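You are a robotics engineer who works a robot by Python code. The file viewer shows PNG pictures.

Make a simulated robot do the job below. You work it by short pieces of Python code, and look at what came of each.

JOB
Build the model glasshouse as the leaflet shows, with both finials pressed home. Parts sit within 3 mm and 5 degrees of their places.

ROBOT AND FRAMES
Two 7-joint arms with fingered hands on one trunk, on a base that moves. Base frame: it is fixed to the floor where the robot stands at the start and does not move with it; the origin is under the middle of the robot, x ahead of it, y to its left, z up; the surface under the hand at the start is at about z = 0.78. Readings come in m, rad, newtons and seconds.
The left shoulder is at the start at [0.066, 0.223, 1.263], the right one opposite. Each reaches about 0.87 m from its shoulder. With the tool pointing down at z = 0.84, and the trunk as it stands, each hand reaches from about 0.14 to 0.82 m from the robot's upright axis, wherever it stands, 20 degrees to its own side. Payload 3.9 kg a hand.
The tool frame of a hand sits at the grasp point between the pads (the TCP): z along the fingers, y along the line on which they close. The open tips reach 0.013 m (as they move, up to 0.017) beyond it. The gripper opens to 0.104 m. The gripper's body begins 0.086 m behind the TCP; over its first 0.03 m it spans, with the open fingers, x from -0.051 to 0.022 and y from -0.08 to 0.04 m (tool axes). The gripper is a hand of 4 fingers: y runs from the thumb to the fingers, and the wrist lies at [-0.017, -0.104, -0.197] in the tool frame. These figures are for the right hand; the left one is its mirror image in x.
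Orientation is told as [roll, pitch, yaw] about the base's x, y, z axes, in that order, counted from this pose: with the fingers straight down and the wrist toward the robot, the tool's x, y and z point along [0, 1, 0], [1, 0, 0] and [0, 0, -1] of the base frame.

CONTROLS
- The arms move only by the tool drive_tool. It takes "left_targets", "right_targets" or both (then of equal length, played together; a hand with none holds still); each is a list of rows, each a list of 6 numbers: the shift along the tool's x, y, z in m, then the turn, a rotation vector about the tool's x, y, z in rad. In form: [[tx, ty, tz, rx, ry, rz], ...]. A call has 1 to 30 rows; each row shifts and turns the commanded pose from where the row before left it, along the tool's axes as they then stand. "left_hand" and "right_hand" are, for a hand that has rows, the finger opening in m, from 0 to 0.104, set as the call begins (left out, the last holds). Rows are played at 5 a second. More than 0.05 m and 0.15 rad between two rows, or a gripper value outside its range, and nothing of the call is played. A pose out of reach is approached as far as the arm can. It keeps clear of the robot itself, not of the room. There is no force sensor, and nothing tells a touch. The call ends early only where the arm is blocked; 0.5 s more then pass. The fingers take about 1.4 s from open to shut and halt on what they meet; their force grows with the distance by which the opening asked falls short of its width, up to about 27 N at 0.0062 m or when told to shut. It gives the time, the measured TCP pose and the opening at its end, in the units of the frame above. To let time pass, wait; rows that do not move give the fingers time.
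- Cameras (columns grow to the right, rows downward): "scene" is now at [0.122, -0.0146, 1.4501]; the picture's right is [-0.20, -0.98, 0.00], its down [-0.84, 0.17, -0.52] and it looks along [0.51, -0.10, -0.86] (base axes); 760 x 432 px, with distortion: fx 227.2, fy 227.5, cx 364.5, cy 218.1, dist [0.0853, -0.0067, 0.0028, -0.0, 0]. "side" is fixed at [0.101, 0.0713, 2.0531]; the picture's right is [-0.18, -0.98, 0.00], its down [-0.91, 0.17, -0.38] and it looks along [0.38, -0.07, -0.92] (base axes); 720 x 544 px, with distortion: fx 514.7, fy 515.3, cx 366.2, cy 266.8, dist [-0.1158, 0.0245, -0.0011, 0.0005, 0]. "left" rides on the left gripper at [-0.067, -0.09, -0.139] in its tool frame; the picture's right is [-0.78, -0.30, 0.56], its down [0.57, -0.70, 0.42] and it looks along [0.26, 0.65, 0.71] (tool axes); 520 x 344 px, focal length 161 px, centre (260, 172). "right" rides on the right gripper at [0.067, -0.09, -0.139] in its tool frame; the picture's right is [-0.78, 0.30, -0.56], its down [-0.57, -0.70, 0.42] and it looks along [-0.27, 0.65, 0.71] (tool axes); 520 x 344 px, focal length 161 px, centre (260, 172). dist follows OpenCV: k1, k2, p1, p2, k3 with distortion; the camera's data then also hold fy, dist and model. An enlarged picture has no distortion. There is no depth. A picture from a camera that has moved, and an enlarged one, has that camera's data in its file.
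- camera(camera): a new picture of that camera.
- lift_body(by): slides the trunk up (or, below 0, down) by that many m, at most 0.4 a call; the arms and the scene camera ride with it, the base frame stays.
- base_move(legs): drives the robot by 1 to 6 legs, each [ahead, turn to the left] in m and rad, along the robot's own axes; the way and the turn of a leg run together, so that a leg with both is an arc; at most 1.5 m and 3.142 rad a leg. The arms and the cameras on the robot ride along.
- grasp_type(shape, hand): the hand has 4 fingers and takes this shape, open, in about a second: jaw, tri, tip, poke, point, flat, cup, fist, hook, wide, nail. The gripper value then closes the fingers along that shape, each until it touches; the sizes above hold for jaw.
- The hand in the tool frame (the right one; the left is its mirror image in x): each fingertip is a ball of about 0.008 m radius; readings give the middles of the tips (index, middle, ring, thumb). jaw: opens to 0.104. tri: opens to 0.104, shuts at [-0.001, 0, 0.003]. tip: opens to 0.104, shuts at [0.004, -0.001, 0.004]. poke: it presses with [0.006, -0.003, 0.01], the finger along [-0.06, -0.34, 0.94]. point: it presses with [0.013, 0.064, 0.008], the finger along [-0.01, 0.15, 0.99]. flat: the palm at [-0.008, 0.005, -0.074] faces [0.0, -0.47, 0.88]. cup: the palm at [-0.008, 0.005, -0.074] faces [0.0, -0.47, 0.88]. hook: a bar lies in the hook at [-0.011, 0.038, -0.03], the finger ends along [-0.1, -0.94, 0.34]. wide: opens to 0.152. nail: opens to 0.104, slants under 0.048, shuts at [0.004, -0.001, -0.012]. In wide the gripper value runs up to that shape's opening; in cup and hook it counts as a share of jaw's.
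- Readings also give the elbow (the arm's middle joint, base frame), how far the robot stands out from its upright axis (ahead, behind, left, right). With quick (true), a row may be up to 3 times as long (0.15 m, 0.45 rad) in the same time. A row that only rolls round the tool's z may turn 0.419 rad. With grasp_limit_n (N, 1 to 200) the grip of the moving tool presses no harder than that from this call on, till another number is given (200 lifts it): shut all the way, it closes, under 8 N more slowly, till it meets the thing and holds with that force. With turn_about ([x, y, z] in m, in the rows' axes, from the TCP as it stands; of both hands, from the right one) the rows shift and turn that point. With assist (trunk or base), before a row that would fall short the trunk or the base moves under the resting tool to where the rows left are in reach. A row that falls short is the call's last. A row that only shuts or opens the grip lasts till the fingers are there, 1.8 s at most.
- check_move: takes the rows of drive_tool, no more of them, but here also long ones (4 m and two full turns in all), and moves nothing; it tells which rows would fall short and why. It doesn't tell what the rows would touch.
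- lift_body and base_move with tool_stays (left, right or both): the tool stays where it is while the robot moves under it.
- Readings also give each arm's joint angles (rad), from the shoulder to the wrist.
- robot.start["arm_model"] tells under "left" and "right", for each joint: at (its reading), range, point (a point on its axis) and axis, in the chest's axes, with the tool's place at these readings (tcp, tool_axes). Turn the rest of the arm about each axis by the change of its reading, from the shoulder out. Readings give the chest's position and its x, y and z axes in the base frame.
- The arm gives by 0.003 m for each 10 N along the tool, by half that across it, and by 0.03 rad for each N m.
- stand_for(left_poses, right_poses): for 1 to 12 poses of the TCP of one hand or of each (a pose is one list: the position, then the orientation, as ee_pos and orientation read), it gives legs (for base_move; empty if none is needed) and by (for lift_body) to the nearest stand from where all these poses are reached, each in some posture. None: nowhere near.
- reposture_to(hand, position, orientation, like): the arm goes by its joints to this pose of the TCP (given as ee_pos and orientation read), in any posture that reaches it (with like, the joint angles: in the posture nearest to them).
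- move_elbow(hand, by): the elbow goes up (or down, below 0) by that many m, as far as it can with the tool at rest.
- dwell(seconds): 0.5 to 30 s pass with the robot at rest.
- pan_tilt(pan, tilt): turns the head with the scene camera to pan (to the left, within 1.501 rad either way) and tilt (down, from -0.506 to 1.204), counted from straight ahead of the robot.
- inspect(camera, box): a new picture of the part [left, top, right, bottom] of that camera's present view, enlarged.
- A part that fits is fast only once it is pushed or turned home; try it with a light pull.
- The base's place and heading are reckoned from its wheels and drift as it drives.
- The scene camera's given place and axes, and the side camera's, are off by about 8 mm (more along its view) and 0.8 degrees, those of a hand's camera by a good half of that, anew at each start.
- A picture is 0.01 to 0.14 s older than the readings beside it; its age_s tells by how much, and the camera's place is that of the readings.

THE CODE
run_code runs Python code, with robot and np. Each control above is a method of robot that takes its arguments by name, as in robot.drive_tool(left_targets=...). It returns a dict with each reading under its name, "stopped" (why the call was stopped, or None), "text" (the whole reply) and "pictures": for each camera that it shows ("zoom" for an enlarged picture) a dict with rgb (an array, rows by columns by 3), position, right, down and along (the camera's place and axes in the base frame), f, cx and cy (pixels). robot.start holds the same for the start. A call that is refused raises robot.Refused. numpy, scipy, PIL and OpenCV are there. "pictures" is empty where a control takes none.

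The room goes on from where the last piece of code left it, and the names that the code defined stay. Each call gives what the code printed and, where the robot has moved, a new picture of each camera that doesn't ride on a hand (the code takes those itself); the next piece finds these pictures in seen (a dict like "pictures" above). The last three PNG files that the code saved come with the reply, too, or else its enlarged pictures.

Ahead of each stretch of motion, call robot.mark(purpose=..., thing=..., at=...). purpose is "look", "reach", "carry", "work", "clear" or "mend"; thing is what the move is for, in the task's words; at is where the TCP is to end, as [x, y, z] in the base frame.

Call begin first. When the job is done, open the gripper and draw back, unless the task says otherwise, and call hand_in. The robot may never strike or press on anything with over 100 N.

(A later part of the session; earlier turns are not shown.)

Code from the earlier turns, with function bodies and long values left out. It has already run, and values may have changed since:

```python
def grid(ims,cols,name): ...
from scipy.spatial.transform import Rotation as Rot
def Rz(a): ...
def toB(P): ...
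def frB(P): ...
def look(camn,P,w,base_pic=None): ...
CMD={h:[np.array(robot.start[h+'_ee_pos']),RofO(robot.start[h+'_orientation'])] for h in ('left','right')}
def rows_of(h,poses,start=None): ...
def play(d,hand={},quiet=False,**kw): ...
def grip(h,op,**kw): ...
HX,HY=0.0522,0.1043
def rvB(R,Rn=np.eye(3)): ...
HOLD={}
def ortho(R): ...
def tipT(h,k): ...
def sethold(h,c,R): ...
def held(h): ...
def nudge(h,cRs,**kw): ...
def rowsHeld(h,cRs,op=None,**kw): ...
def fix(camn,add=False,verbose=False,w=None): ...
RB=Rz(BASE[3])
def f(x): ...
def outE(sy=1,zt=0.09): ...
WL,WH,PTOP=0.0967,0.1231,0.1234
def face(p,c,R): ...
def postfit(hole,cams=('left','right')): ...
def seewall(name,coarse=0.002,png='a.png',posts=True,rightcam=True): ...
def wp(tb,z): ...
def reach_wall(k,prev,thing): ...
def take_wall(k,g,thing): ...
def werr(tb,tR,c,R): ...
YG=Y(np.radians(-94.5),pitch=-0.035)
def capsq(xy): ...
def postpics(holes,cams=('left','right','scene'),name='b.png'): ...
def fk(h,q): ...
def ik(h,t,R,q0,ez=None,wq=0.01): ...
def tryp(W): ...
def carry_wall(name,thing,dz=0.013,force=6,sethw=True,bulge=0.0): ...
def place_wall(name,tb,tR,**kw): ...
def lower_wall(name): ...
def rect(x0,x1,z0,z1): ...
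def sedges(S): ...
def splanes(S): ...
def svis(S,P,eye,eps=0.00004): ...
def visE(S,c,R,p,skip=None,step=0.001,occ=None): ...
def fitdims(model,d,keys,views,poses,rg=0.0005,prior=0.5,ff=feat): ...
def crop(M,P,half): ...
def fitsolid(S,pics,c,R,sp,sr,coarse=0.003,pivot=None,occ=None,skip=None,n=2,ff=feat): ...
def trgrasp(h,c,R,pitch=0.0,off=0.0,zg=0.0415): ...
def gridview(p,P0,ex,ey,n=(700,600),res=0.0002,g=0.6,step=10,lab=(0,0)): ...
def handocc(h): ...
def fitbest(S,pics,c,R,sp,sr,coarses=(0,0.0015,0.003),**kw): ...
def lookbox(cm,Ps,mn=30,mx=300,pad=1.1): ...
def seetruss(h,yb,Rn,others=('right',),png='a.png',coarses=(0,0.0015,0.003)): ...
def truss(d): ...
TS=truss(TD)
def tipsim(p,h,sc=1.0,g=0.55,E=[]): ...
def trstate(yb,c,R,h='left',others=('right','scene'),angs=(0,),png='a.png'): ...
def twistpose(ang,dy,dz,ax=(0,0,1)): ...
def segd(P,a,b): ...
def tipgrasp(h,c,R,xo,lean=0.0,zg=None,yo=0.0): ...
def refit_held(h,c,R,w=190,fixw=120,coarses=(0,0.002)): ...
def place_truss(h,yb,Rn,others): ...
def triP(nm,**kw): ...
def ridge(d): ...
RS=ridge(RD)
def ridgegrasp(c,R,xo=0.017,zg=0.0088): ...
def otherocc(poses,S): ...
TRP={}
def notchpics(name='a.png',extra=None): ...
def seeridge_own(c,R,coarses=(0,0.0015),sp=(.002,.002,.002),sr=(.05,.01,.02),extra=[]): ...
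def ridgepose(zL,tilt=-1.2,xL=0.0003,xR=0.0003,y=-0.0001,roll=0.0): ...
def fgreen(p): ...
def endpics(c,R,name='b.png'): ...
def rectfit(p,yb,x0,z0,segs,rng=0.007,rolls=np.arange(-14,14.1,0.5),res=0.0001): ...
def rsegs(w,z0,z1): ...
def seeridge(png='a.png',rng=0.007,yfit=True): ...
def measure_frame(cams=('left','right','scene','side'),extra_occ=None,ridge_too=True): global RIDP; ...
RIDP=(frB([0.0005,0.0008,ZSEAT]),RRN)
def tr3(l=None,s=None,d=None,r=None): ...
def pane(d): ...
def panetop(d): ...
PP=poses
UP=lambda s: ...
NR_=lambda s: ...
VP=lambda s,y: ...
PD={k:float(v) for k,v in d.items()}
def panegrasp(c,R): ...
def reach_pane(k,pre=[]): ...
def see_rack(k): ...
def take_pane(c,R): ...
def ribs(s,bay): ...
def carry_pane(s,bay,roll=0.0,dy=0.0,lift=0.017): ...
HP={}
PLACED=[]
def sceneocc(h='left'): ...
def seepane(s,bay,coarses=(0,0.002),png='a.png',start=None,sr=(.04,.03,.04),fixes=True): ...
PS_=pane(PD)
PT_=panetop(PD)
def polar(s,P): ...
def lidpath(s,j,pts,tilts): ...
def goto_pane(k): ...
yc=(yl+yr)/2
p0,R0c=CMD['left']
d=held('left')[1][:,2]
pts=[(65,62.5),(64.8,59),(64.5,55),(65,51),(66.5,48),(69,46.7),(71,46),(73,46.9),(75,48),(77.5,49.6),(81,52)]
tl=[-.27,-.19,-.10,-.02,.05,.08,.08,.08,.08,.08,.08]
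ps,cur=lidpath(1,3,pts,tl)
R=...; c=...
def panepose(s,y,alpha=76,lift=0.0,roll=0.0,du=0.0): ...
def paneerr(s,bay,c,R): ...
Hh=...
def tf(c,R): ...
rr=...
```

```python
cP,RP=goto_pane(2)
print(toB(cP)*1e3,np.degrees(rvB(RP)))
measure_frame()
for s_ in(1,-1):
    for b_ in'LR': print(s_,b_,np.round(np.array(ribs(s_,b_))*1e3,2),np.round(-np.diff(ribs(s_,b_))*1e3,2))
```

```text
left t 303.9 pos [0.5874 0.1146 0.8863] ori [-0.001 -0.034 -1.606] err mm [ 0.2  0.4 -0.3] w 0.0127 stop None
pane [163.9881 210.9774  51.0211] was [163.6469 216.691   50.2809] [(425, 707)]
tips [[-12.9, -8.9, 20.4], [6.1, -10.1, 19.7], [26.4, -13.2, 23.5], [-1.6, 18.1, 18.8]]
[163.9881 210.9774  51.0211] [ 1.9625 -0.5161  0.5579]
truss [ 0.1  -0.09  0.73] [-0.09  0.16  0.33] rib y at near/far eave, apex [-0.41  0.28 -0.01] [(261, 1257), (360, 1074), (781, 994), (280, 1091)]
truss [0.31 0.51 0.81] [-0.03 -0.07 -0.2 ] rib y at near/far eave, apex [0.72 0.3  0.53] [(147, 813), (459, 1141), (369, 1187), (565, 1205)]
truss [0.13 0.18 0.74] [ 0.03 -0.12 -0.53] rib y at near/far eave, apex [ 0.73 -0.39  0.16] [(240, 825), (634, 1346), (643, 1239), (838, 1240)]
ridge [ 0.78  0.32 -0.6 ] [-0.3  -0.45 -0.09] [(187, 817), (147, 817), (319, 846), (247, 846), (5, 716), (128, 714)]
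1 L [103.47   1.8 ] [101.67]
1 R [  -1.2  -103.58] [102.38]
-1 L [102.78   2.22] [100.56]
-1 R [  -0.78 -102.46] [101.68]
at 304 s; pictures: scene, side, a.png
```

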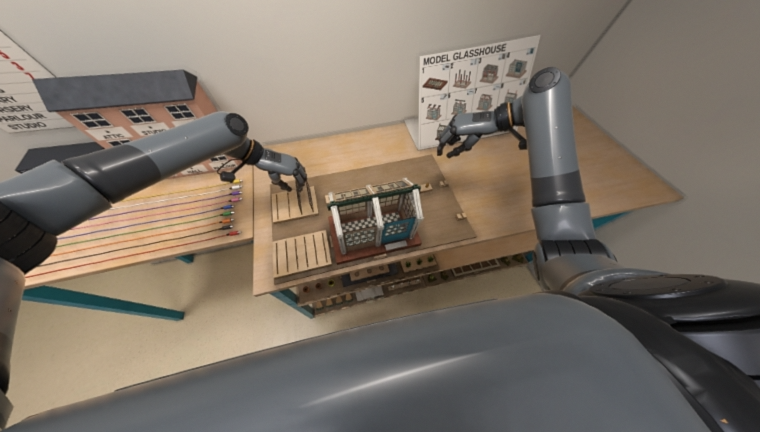

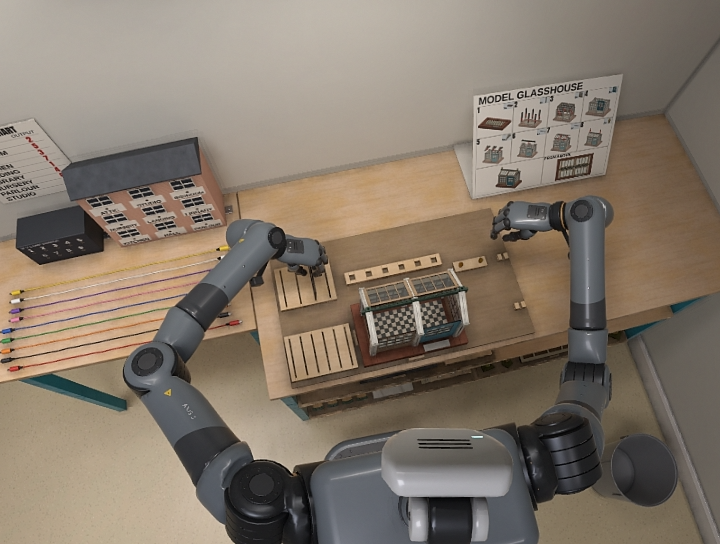

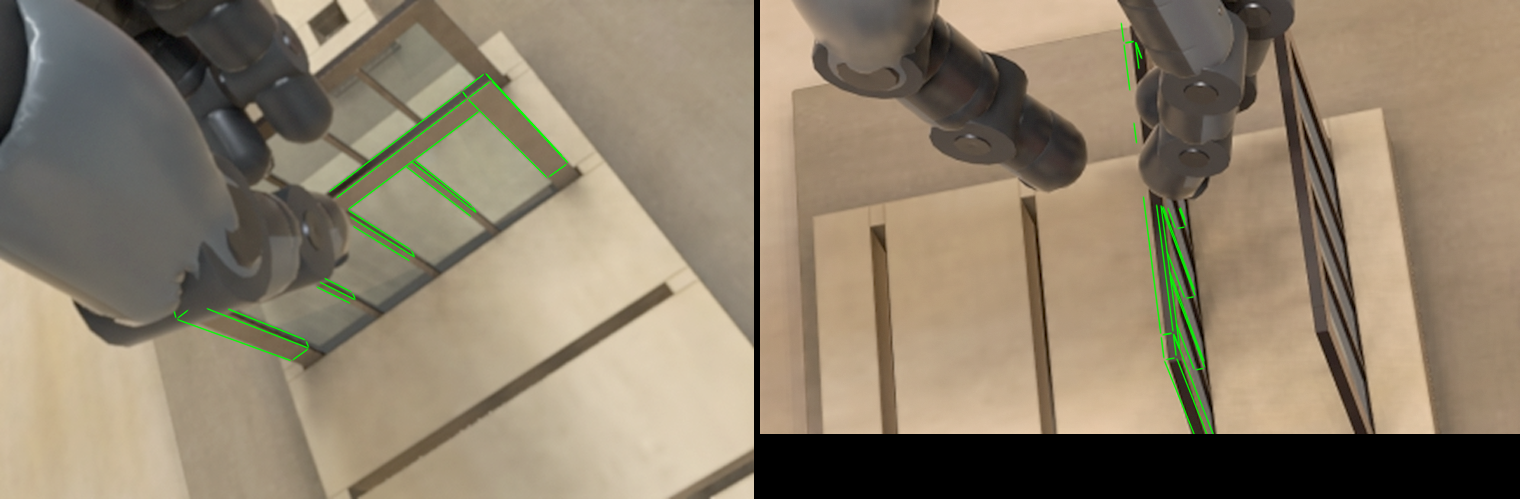

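```python
def panegrasp(c,R): return frB(toB(c)+[-0.0022,-0.0018,-0.0053+0.0037])
YG0=YG.copy();YG=YG0@Rot.from_rotvec([0,0,0]).as_matrix()
a_=Rot.from_rotvec(RB[:,0]*-0.02).as_matrix();print('pane lean old/new',np.degrees(rvB(YG0@Hh[1])),np.degrees(rvB(a_@YG0@Hh[1])))
YG=a_@YG0
cP=frB(toB(cP)+[0,-0.0004,0])
r=take_pane(cP,RP)
ps,C,ok,tend=carry_pane(-1,'L',roll=3.0,dy=-0.0015)
print(ok,tend);print(C)
```

```text
pane lean old/new [3.8328 3.6691 1.774 ] [2.6874 3.6863 1.737 ]
left t 306.2 pos [0.5902 0.11   0.8613] ori [ 0.005 -0.052 -1.606] err mm [1.1 1.5 0.5] w 0.0013 stop None
[[-0.0067, 0.0076, 0.0037], [0.0107, 0.0065, 0.0037], [0.0301, 0.0037, 0.0004], [0.0, -0.011, 0.002]]
in rack [164.3909 210.6626  50.1761] [3.7211 0.392  0.0037] [(394, 620)] hold [ 2.405  -1.1618 -1.3295] tips [[-9.7, -8.6, -4.1], [7.7, -8.8, -4.0], [27.2, -7.2, -0.7], [-1.6, 9.5, -4.5]]
22 every row is in reach
left fingertips at
True [ 0.3871 -0.0531  1.0122]
[[108. 211.  -9. 208. 214. -15.]
 [109. 211.   7. 208. 214.   1.]
 [109. 211.  39. 208. 214.  32.]
 [107. 211.  78. 207. 213.  71.]
 [ 99. 207. 116. 199. 204. 109.]
 [ 91. 204. 154. 191. 194. 147.]
 [ 83. 200. 192. 182. 184. 185.]
 [ 74. 196. 221. 171. 173. 213.]
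 [ 59. 189. 222. 153. 155. 213.]
 [ 45. 182. 222. 134. 137. 213.]
 [ 31. 175. 222. 114. 120. 214.]
 [ 18. 168. 222.  94. 103. 214.]
 [  5. 160. 221.  73.  87. 215.]
 [ -8. 152. 221.  52.  71. 215.]
 [-20. 143. 220.  30.  57. 216.]
 [-32. 134. 220.   7.  42. 217.]
 [-44. 125. 219. -15.  29. 218.]
 [-55. 115. 218. -38.  16. 220.]
 [-67. 105. 217. -61.   5. 221.]
 [-69. 100. 193. -67.   0. 197.]
 [-66. 100. 167. -65.   0. 171.]
 [-65. 100. 154. -64.   0. 158.]]
at 306 s; pictures: scene, side, 4018_zoom.png, 4020_zoom.png, 4022_zoom.png
```

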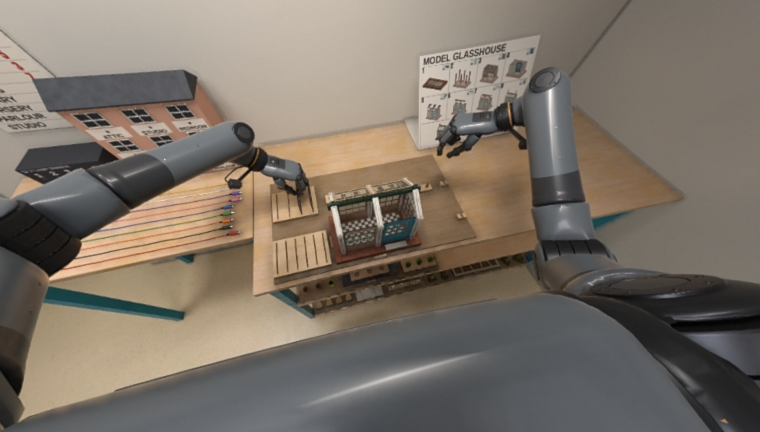

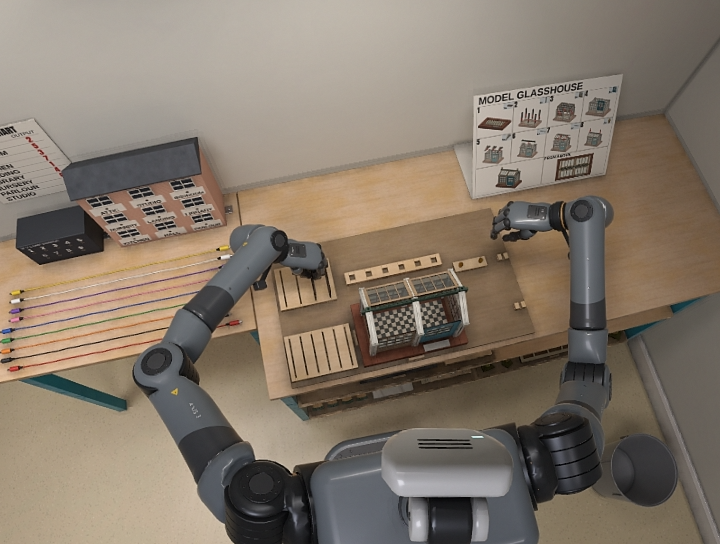

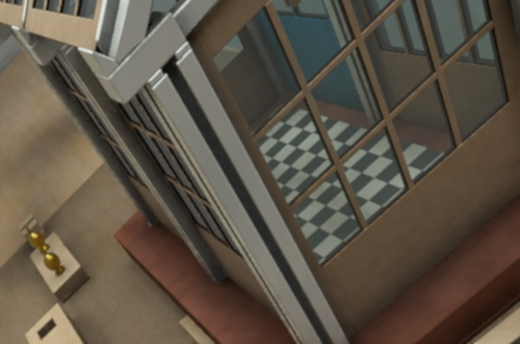

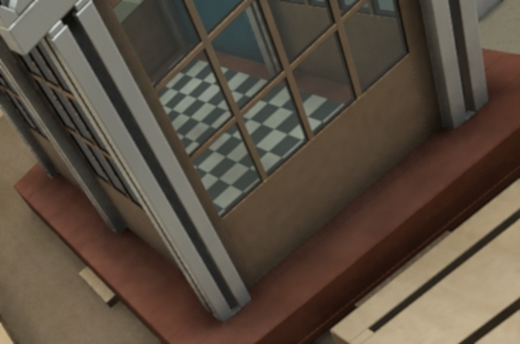

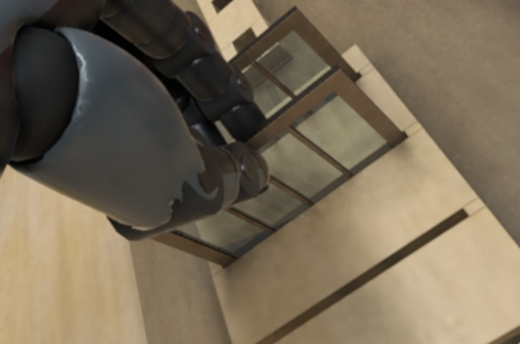

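```python
r=robot.camera(camera='left');print({k:r[k] for k in r if k in('clock','left_grip_width','left_fingertips','left_ee_pos')});print(r['text'][:400])
c,R=cP,RP
a=look('left',c-[0,0,0.005],80);b=look('side',c,50)
grid([tipsim(a,'left',1.4),tipsim(b,'left',1.0)],2,'a.png')
```

```text
{}
taken
at 306 s; pictures: a.png
```

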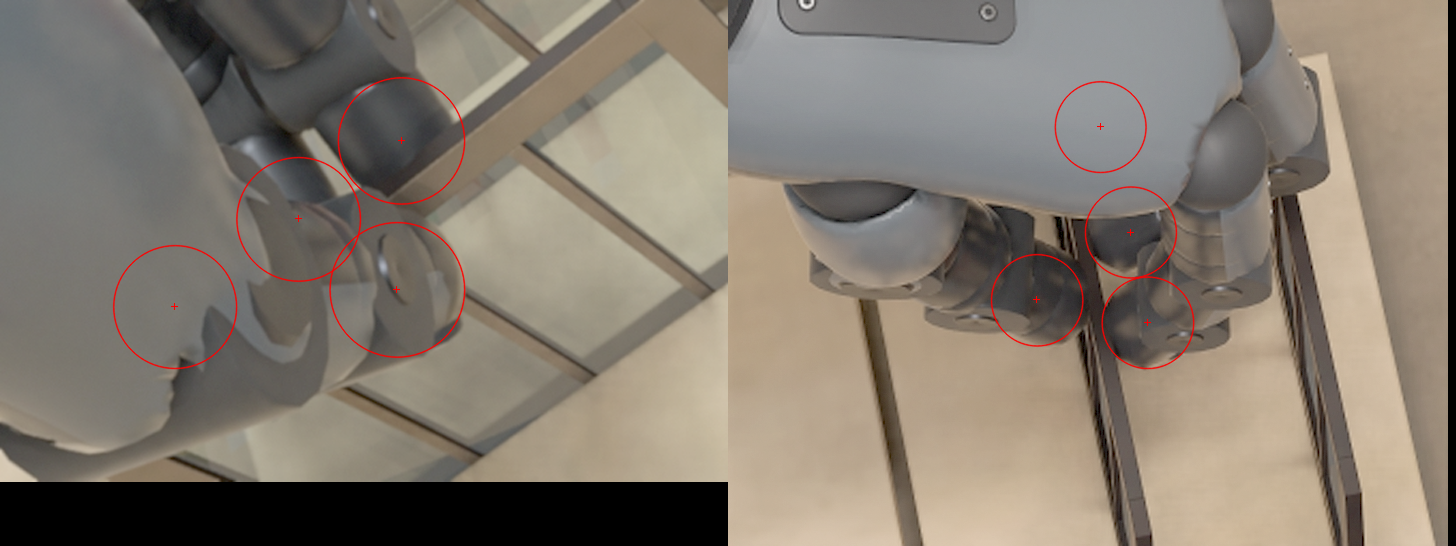

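```python
r=grip('left',0.0,grasp_limit_n=6);print(r['left_fingertips'],r['left_grip_width'])
fix('left',w=70);c,R=cP,RP;a=look('left',c-[0,0,0.02],170);oc=handocc('left')
c,R,sd,inl=fitbest(PT_,[a],c,R,(.001,.002,.0007),(.03,.005,.01),coarses=(0,0.002),occ=oc);sethold('left',c,R)
print('in rack',toB(c)*1e3,np.degrees(rvB(R)),inl,'hold',HOLD['left'][0]*1e3,'tips',np.round([R.T@(tipT('left',j)-c)*1e3 for j in range(4)],1).tolist())
```

```text
left t 306.7 pos [0.59   0.1099 0.8614] ori [ 0.005 -0.053 -1.61 ] err mm [0.9 1.4 0.6] w 0.0 stop None
[[-0.0067, 0.0076, 0.0037], [0.0108, 0.0055, 0.004], [0.0297, 0.0037, -0.0001], [-0.0002, -0.0094, 0.0027]] 0.0
in rack [164.0588 210.4253  50.0827] [ 4.0344  0.1666 -0.1257] [(400, 626)] hold [ 2.3516 -1.103  -1.2909] tips [[-9.7, -8.5, -4.0], [7.9, -7.8, -4.3], [26.9, -7.0, -0.3], [-1.9, 7.9, -5.0]]
at 307 s; pictures: scene, side, 4034_zoom.png, 4036_zoom.png, 4038_zoom.png
```

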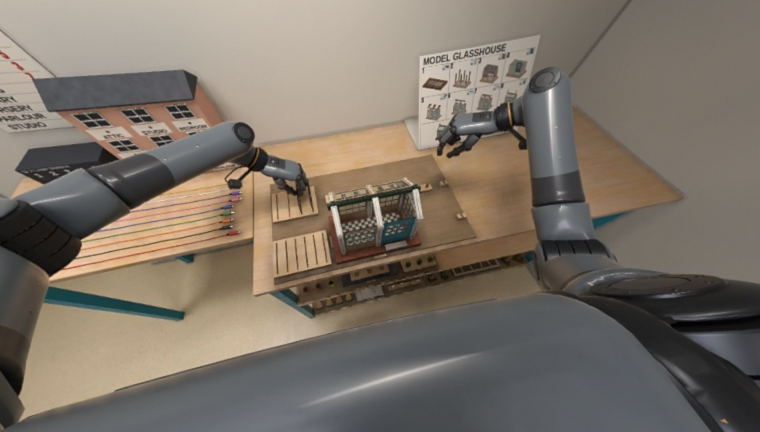

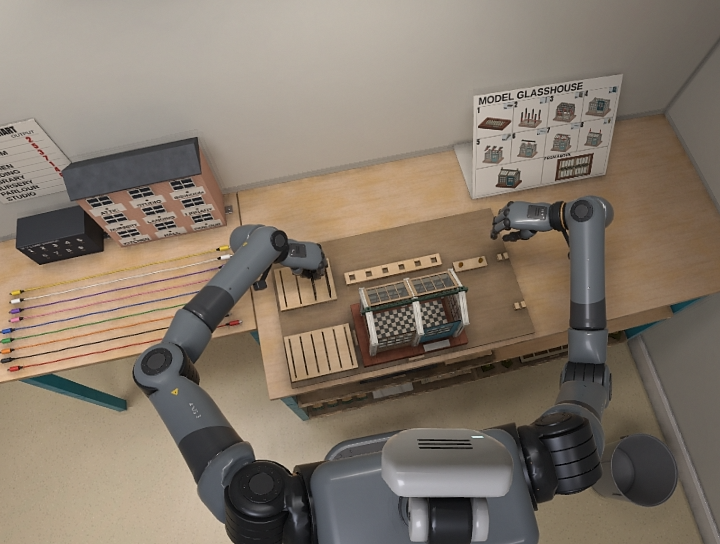

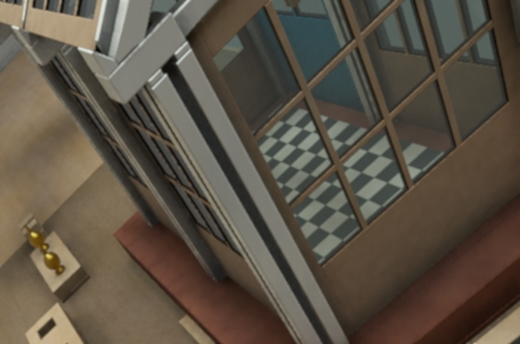

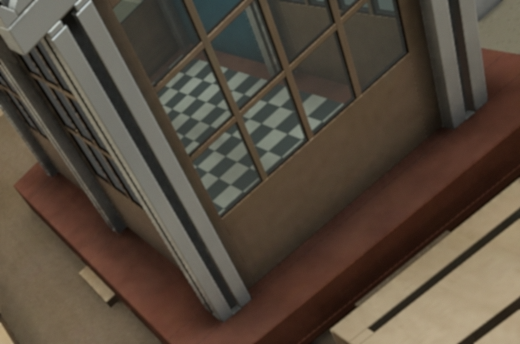

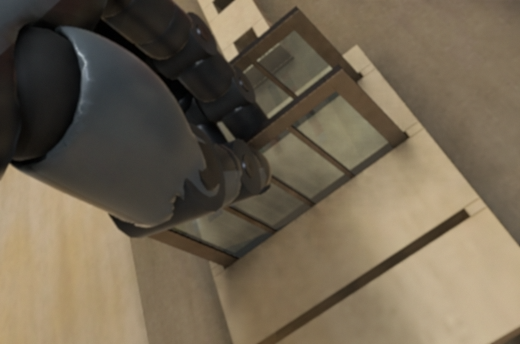

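```python
ps,C,ok,tend=carry_pane(-1,'L',roll=3.0,dy=-0.0015)
p0,R0c=CMD['left']
ps=[(p0+[0,0,0.003],R0c),(p0+[0,0,0.010],R0c)]+ps[1:]
if ok:
    robot.mark(purpose='carry',thing='roof pane',at=tend.tolist())
    r=play({'left':ps})
    c,R,e=seepane(-1,'L',coarses=(0,0.003,0.006))
    print(HOLD['left'][0]*1e3,np.round(HOLD['left'][1],3),r['left_joint angles'])
```

```text
22 every row is in reach
left fingertips at
left t 311.7 pos [ 0.3882 -0.0518  1.0303] ori [ 0.15  -0.338  3.059] err mm [ 2.   0.7 -1.2] w 0.0 stop None
t 311.7 corners L,R [out, gap to rib, up] [[-0.26, 5.04, 14.03], [-0.29, -4.51, 24.1]] alpha 76.3 [(829, 1106), (379, 1106), (509, 1106), (262, 911)]
   tips [[-10.0, -7.5, -3.2], [7.6, -6.8, -3.4], [-2.1, 9.0, -4.0]] true-cmd [1.9  1.56 0.07]
[ 2.7405 -0.2441 -0.2027] [[ 0.997 -0.081  0.018]
 [-0.083 -0.99   0.114]
 [ 0.009 -0.115 -0.993]] [1.265, 0.421, -1.093, 1.45, 2.297, -1.876, -1.824]
at 312 s; pictures: scene, side, a.png
```

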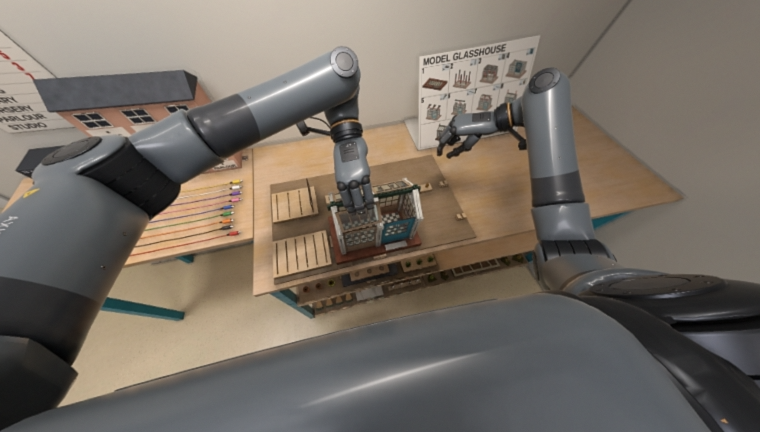

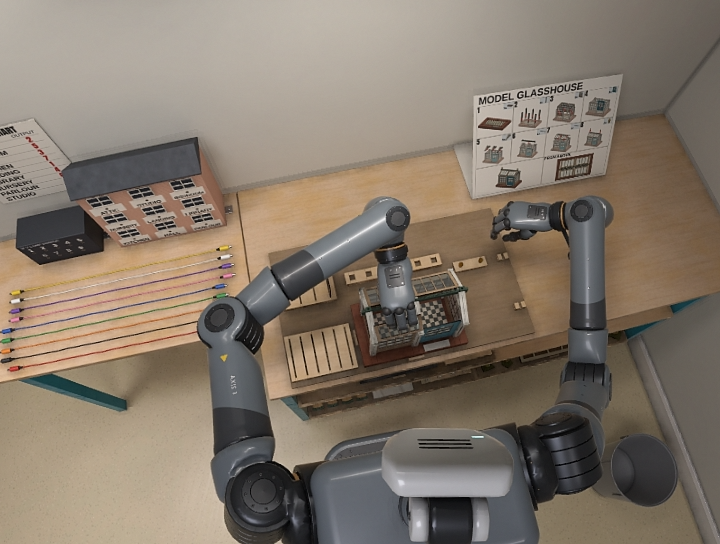

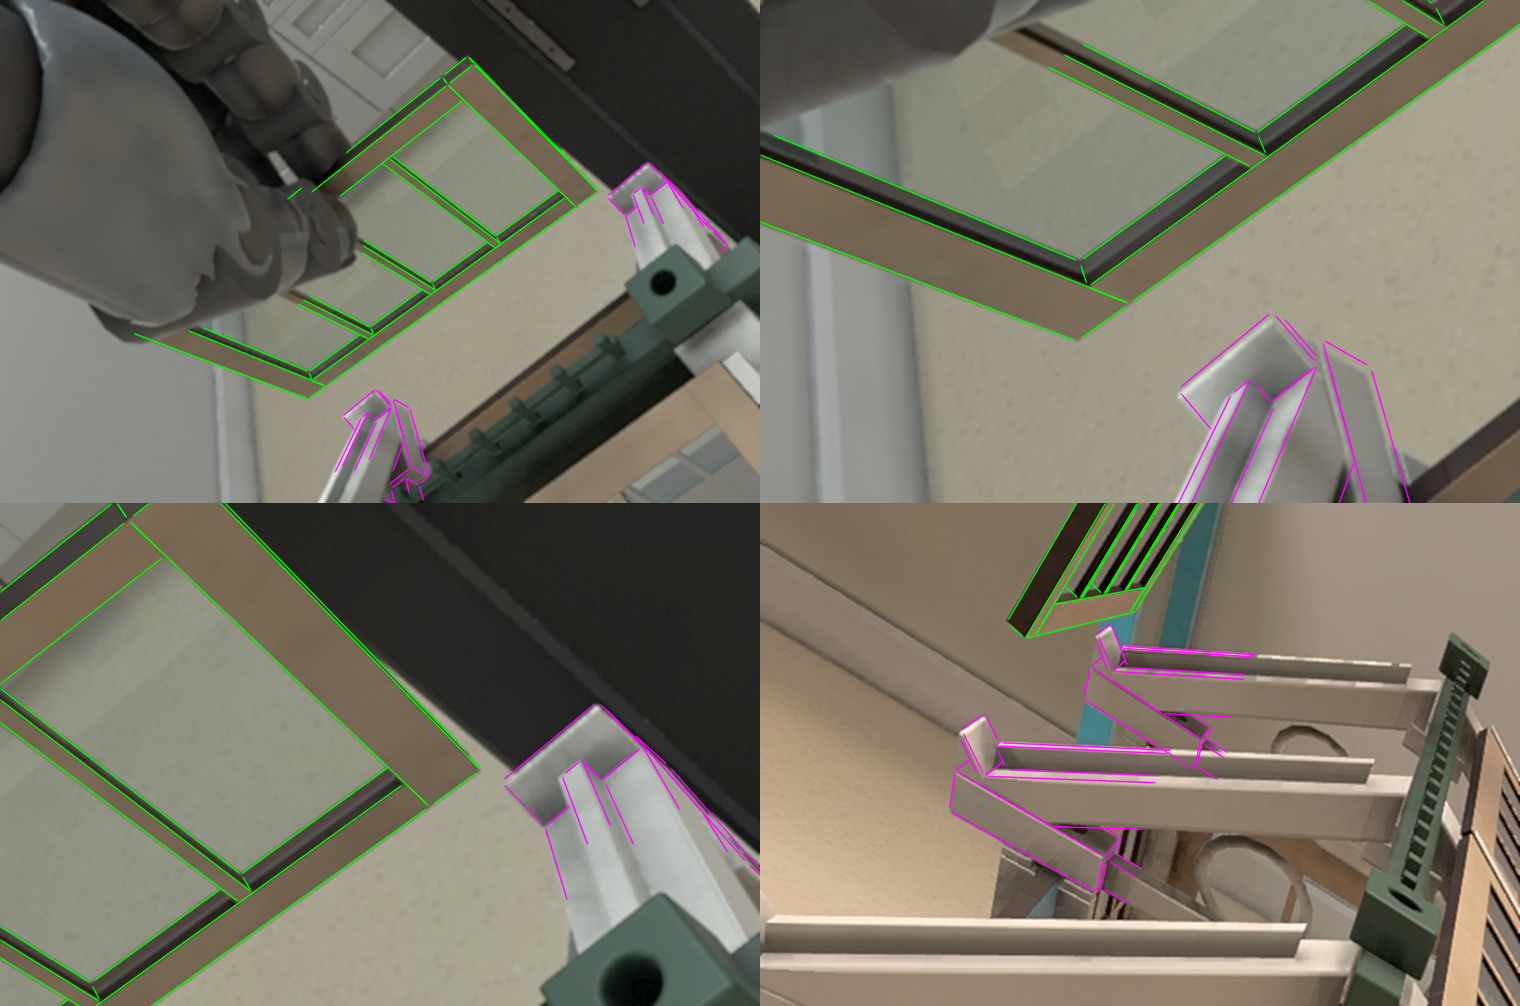

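```python
yl,yr=ribs(-1,'L');yc=(yl+yr)/2;y1=yl-0.0502-0.0016
r=nudge('left',[panepose(-1,y1-0.0005,alpha=77,lift=0.011,roll=3.3),panepose(-1,y1,alpha=77,lift=0.0065,roll=3.3)],v=0.008,w=0.05,rad=0.002)
c,R,e=seepane(-1,'L')
```

```text
left t 312.6 pos [ 0.3856 -0.0509  1.0231] ori [ 0.1   -0.333  3.084] err mm [-0.1  1.   0.8] w 0.0 stop None
t 312.6 corners L,R [out, gap to rib, up] [[-0.15, 1.03, 7.44], [-0.99, -0.85, 13.05]] alpha 76.9 [(807, 1106), (367, 1106), (503, 1106), (358, 918)]
   tips [[-10.0, -7.5, -3.2], [7.6, -6.9, -3.4], [-2.1, 8.9, -4.0]] true-cmd [1.84 2.04 0.98]
at 313 s; pictures: scene, side, a.png
```

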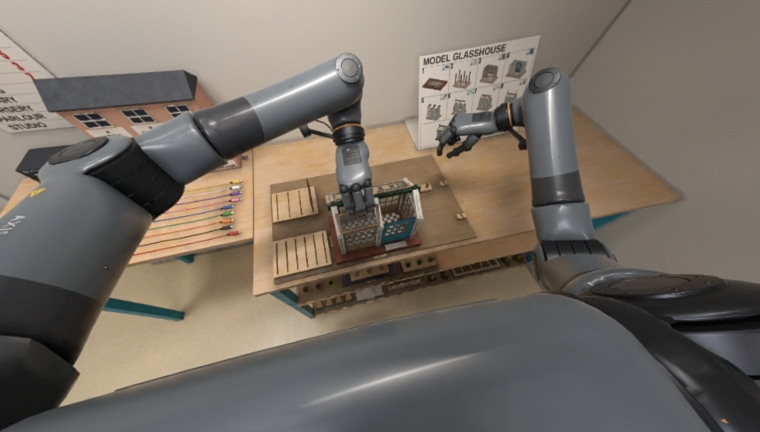

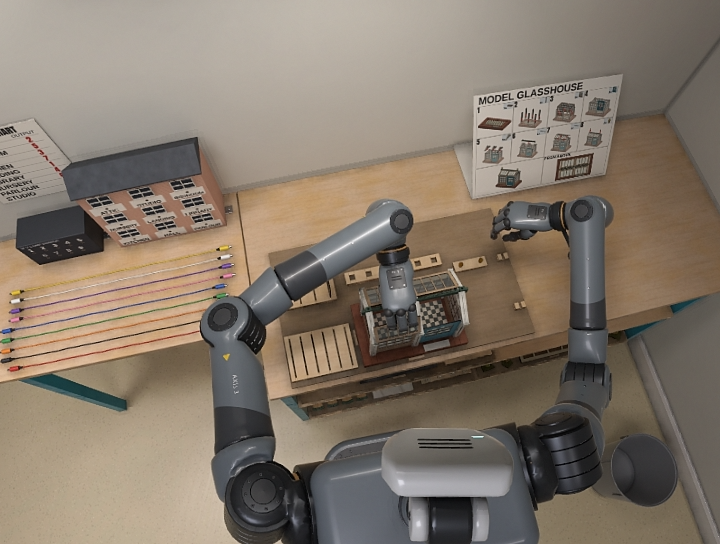

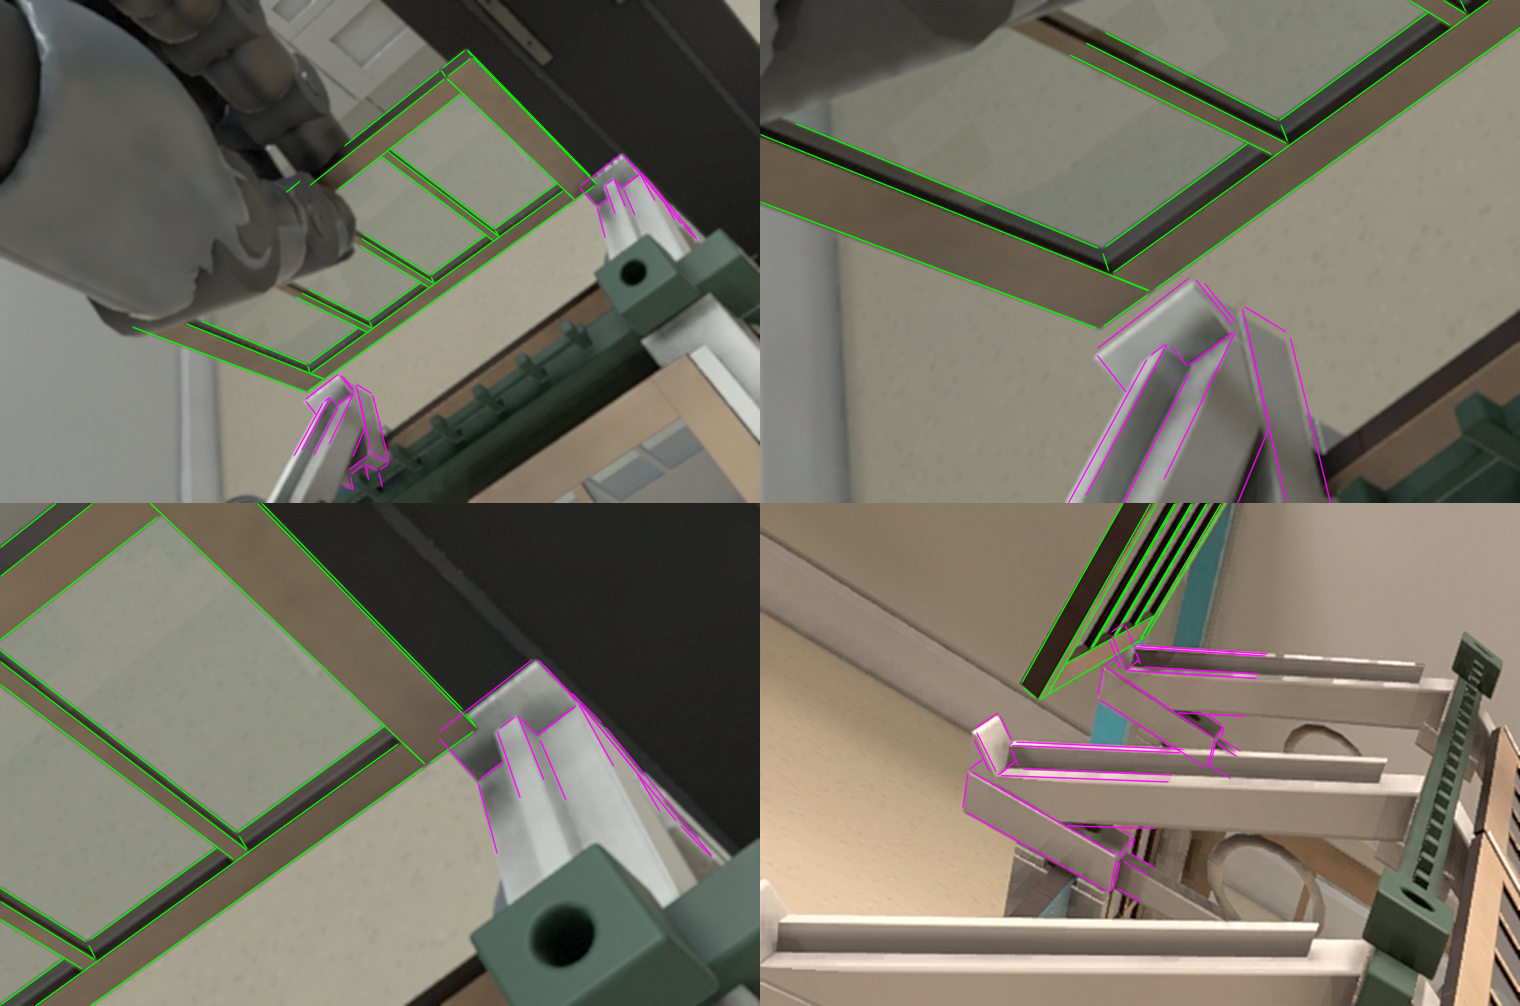

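```python
def refit(ybs,s=-1,cams=('left','right')):
    for yb in ybs:
        c,R=TRP[yb];o1=otherocc([TRP[y_] for y_ in(HY,0,-HY) if y_!=yb],TS);o2=otherocc([RIDP],RS);o3=handocc('left');o4=otherocc([held('left')],PS_)
        oc=lambda W,q:o1(W,q)&o2(W,q)&o3(W,q)&o4(W,q)
        P_=[lookbox(o_,[c+R@v_ for v_ in([s*.07,0,0],[s*.07,0,.02],[s*.02,0,.0],[s*.02,0,.045])]) for o_ in cams]+[lookbox(o_,[c+R@v_ for v_ in([-.07,0,0],[.07,0,0],[0,0,.052])]) for o_ in('scene','side')]
        c,R,sd,inl=fitsolid(TS,P_,c,R,(.0005,.001,.0005),(.02,.003,.02),coarse=0.001,occ=oc);TRP[yb]=(c,R)
        print('truss',np.round((toB(c)-[0,yb,PTOP])*1e3,2),np.round(np.degrees(rvB(R)),2),'rib y at near/far eave, apex',np.round([(toB(c+R@v_)[1]-yb)*1e3 for v_ in([-.06,0,.013],[.06,0,.013],[0,0,.05])],2),inl)
refit((HY,0));print(np.array(ribs(-1,'L'))*1e3,paneerr(-1,'L',*held('left')))
yl,yr=ribs(-1,'L');y2=yr+0.0502+0.0007
r=rowsHeld('left',[panepose(-1,yl-0.0502-0.0012,alpha=77,lift=0.0045,roll=3.3,du=0.0001),panepose(-1,yl-0.0502-0.0009,alpha=77,lift=0.0018,roll=3.3,du=0.0001),panepose(-1,y2,alpha=77,lift=0.001,roll=3.2,du=0.0001)])
c,R,e=seepane(-1,'L');refit((HY,0));print(np.array(ribs(-1,'L'))*1e3,np.round(paneerr(-1,'L',c,R)[0]*1e3,2))
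```

```text
truss [-0.19  0.05  0.51] [0.28 0.05 0.42] rib y at near/far eave, apex [-0.45  0.43 -0.19] [(291, 1007), (294, 1030), (472, 756), (281, 1058)]
truss [0.25 0.26 0.81] [-0.06 -0.06 -0.12] rib y at near/far eave, apex [0.4  0.16 0.32] [(234, 1277), (295, 1131), (250, 895), (146, 1036)]
[102.7423   1.9004] (array([[-0.0001,  0.001 ,  0.0074],
       [-0.001 , -0.0005,  0.013 ]]), np.float64(76.94886776766401))
left t 313.4 pos [ 0.3868 -0.0492  1.0161] ori [ 0.1   -0.332  3.093] err mm [1.  1.5 0.2] w 0.0 stop None
t 313.4 corners L,R [out, gap to rib, up] [[0.56, -0.18, 0.4], [-1.35, 0.67, 6.2]] alpha 76.9 [(750, 1097), (370, 1097), (498, 1097), (432, 912)]
   tips [[-10.0, -7.4, -3.1], [7.6, -6.8, -3.3], [-2.2, 9.0, -3.9]] true-cmd [1.64 2.32 0.53]
truss [-0.12  0.38  0.46] [0.07 0.07 0.11] rib y at near/far eave, apex [0.25 0.48 0.32] [(265, 997), (270, 973), (563, 799), (369, 1054)]
truss [0.19 0.72 0.74] [ 0.28 -0.08 -0.03] rib y at near/far eave, apex [0.69 0.63 0.48] [(212, 1259), (324, 1128), (307, 956), (149, 1062)]
[103.445    2.1881] [[ 0.56  0.52  0.4 ]
 [-1.35  0.38  6.2 ]]
at 313 s; pictures: scene, side, a.png
```

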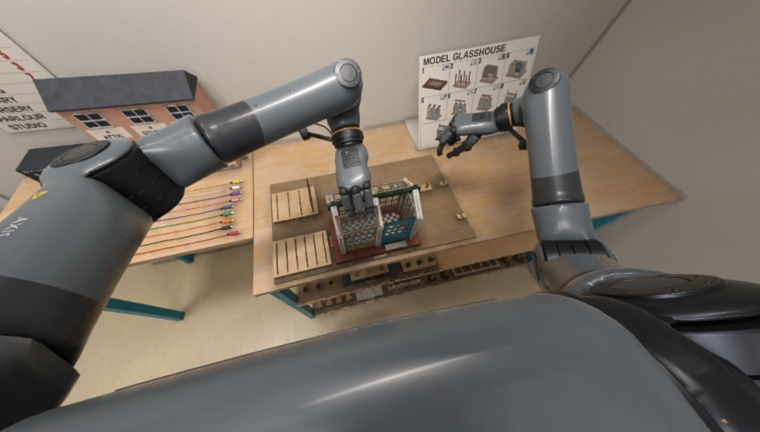

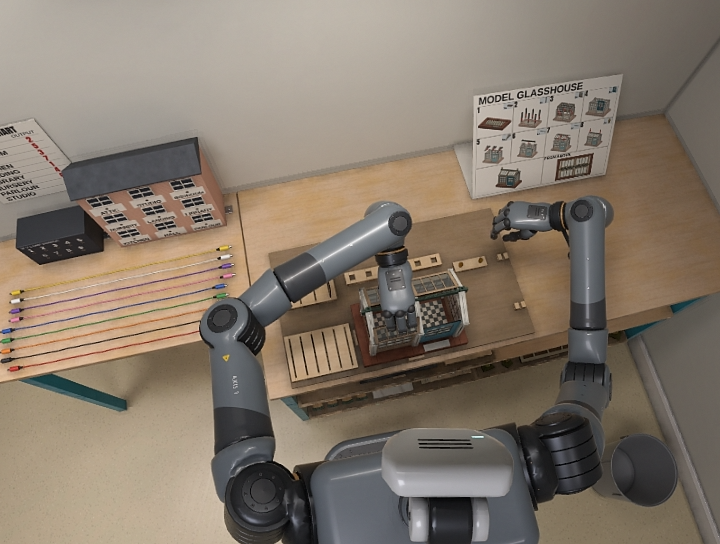

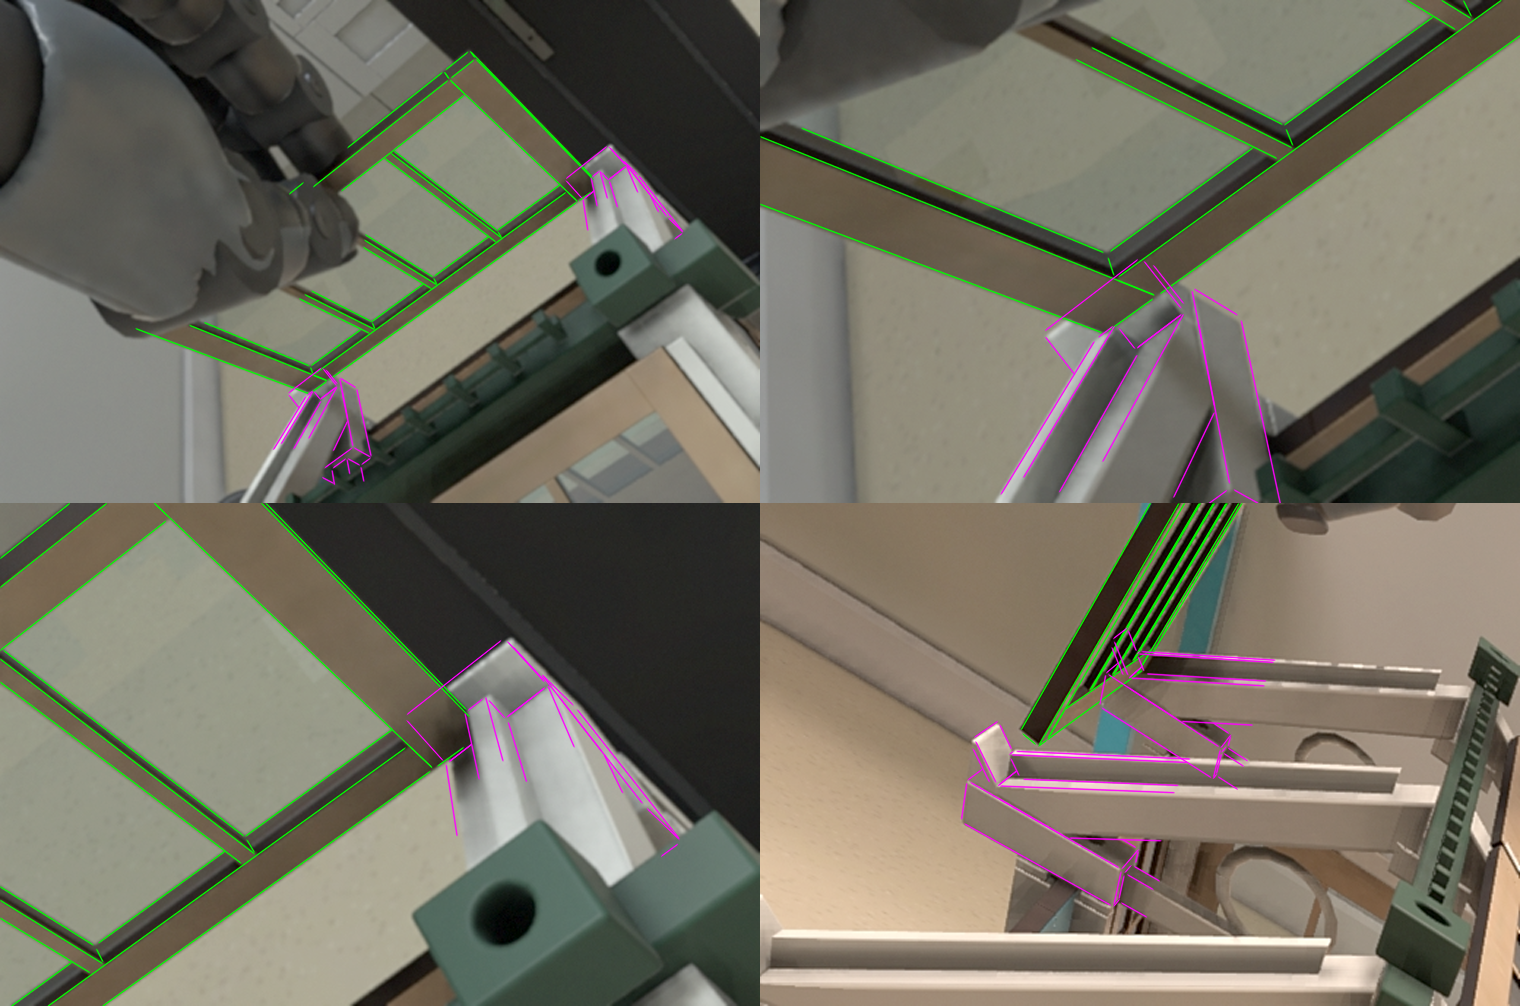

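```python
yL=toB(c+R@[-PD['L']*1e-3,0,-PD['H']*1e-3])[1];print(yL)
y3=yL-0.05027+0.0004
r=rowsHeld('left',[panepose(-1,y3,alpha=77,lift=0.0008,roll=2.0,du=0.0002),panepose(-1,y3,alpha=77,lift=0.0009,roll=0.9,du=0.0002),panepose(-1,y3-0.0002,alpha=77,lift=0.0008,roll=0.0,du=0.0002)])
c,R,e=seepane(-1,'L');refit((HY,0));print(np.array(ribs(-1,'L'))*1e3,np.round(paneerr(-1,'L',c,R)[0]*1e3,2))
print([np.round(polar(-1,tipT('left',j)),1) for j in range(4)])
```

```text
0.1029206243912608
left t 314.3 pos [ 0.3855 -0.0531  1.0148] ori [ 0.036 -0.332  3.095] err mm [-0.2  1.6  1. ] w 0.0 stop None
t 314.3 corners L,R [out, gap to rib, up] [[-0.41, 0.77, 1.59], [-0.03, -0.05, 1.48]] alpha 77.2 [(694, 1104), (371, 1104), (501, 1104), (417, 925)]
   tips [[-10.2, -7.6, -3.2], [7.4, -6.9, -3.4], [-2.4, 8.9, -4.0]] true-cmd [1.35 1.92 1.1 ]
truss [-0.05  0.31  0.51] [0.05 0.11 0.08] rib y at near/far eave, apex [0.21 0.38 0.26] [(236, 999), (251, 993), (628, 829), (380, 1052)]
truss [0.14 1.79 0.73] [1.46 0.03 0.91] rib y at near/far eave, apex [0.51 2.4  0.51] [(216, 1239), (308, 1124), (243, 872), (130, 1038)]
[103.4008   2.0078] [[-0.41  0.73  1.59]
 [-0.03  0.13  1.48]]
[array([67.4, 84.2, 62.5]), array([67.1, 83.7, 44.9]), array([71.2, 84.7, 25.4]), array([66.6, 70.1, 54.6])]
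at 314 s; pictures: scene, side, a.png
```

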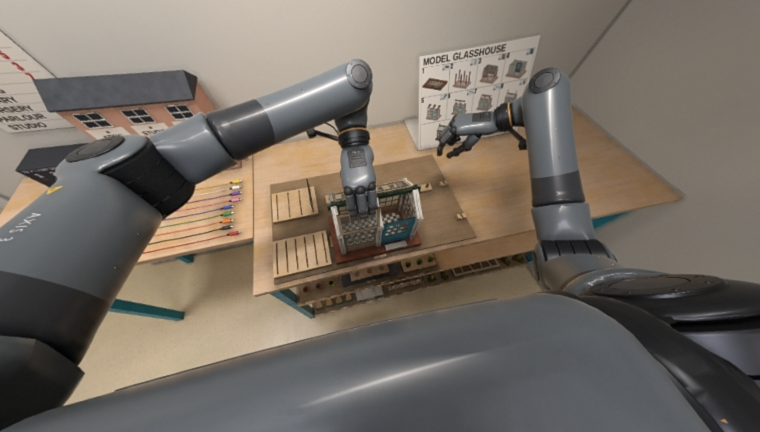

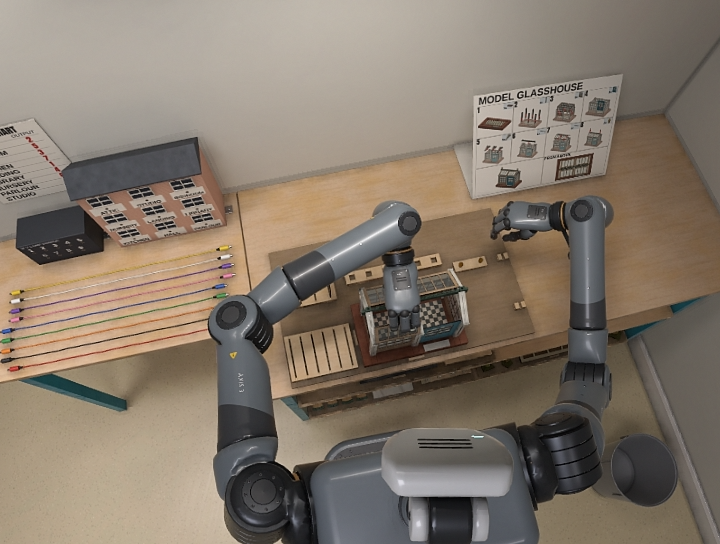

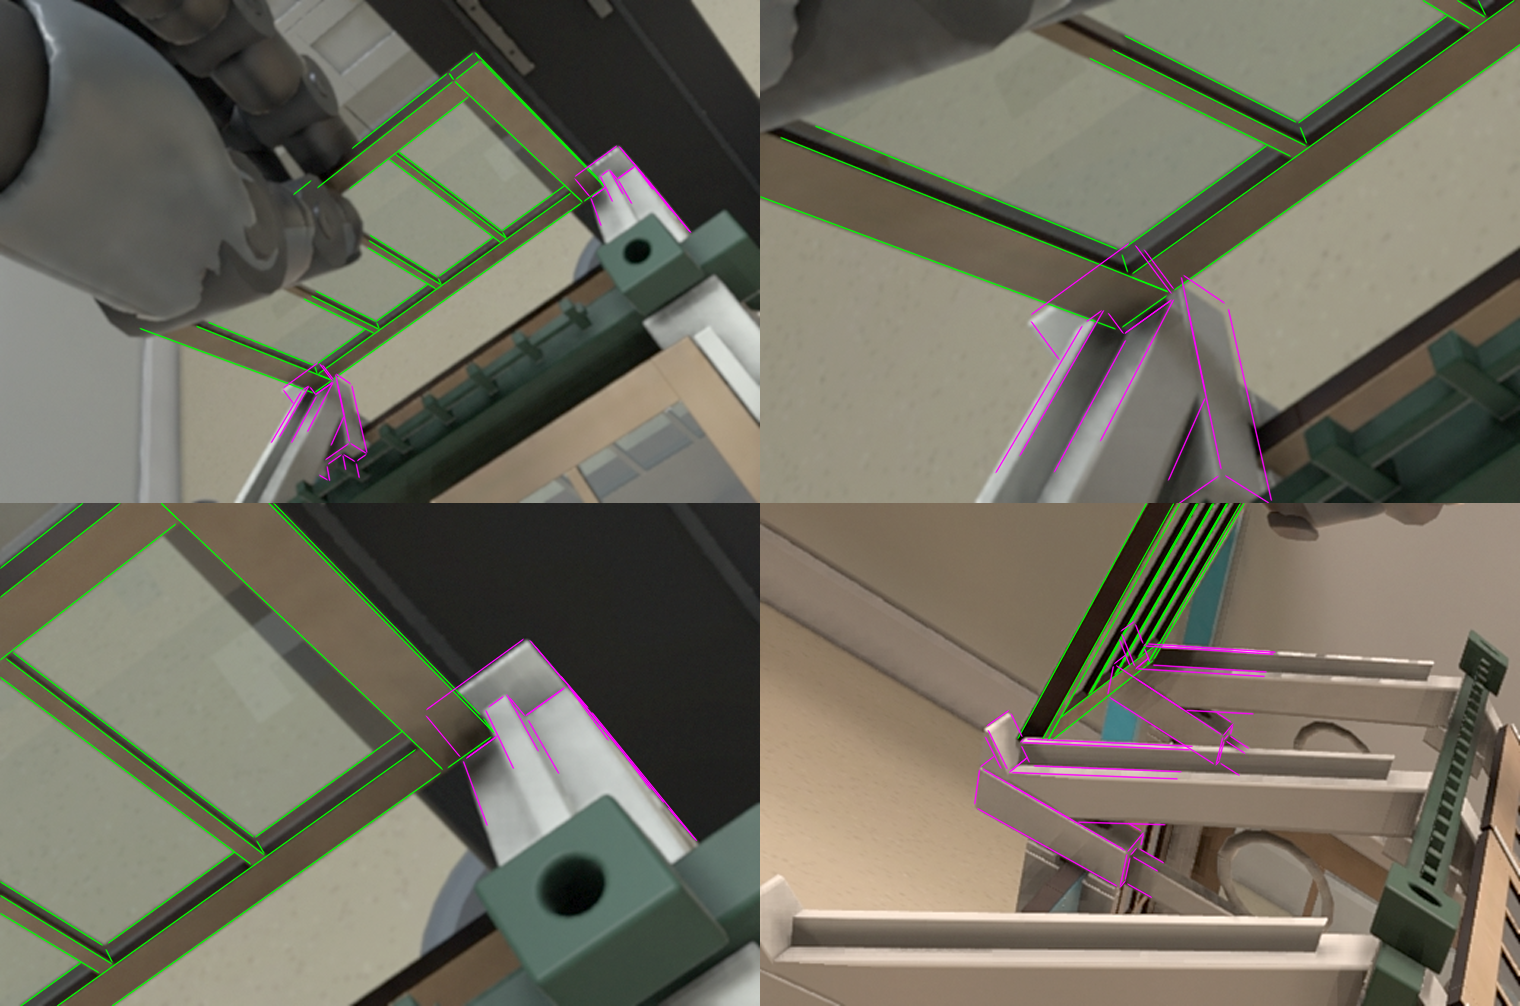

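```python
p0,R0c=CMD['left'];d=held('left')[1][:,2];yl,yr=ribs(-1,'L');yc=(yl+yr)/2
r=play({'left':[(p0-d*k_+RB@[0,0.0002,0],R0c) for k_ in(0.0012,0.002,0.0025)]},{'left':0.015})
c,R,e=seepane(-1,'L',coarses=(0,0.003,0.006),start=panepose(-1,yc,alpha=71.5))
print([np.round(polar(-1,tipT('left',j)),1) for j in range(4)])
```

```text
left t 315.4 pos [ 0.3857 -0.0528  1.013 ] ori [ 0.036 -0.332  3.097] err mm [0.6 1.8 1.7] w 0.0118 stop None
t 315.4 corners L,R [out, gap to rib, up] [[-0.09, 0.68, -0.05], [-0.09, 0.17, -0.47]] alpha 72.7 [(700, 1096), (329, 1096), (512, 1096), (439, 1035)]
   tips [[-13.0, -18.8, -5.1], [6.3, -20.1, -4.2], [-2.3, 10.8, -4.4]] true-cmd [2.12 2.23 0.99]
[array([66.1, 89.7, 65.1]), array([67.3, 90.6, 45.9]), array([71.7, 90.1, 25.4]), array([64.7, 63.6, 54.5])]
at 315 s; pictures: scene, side, a.png
```

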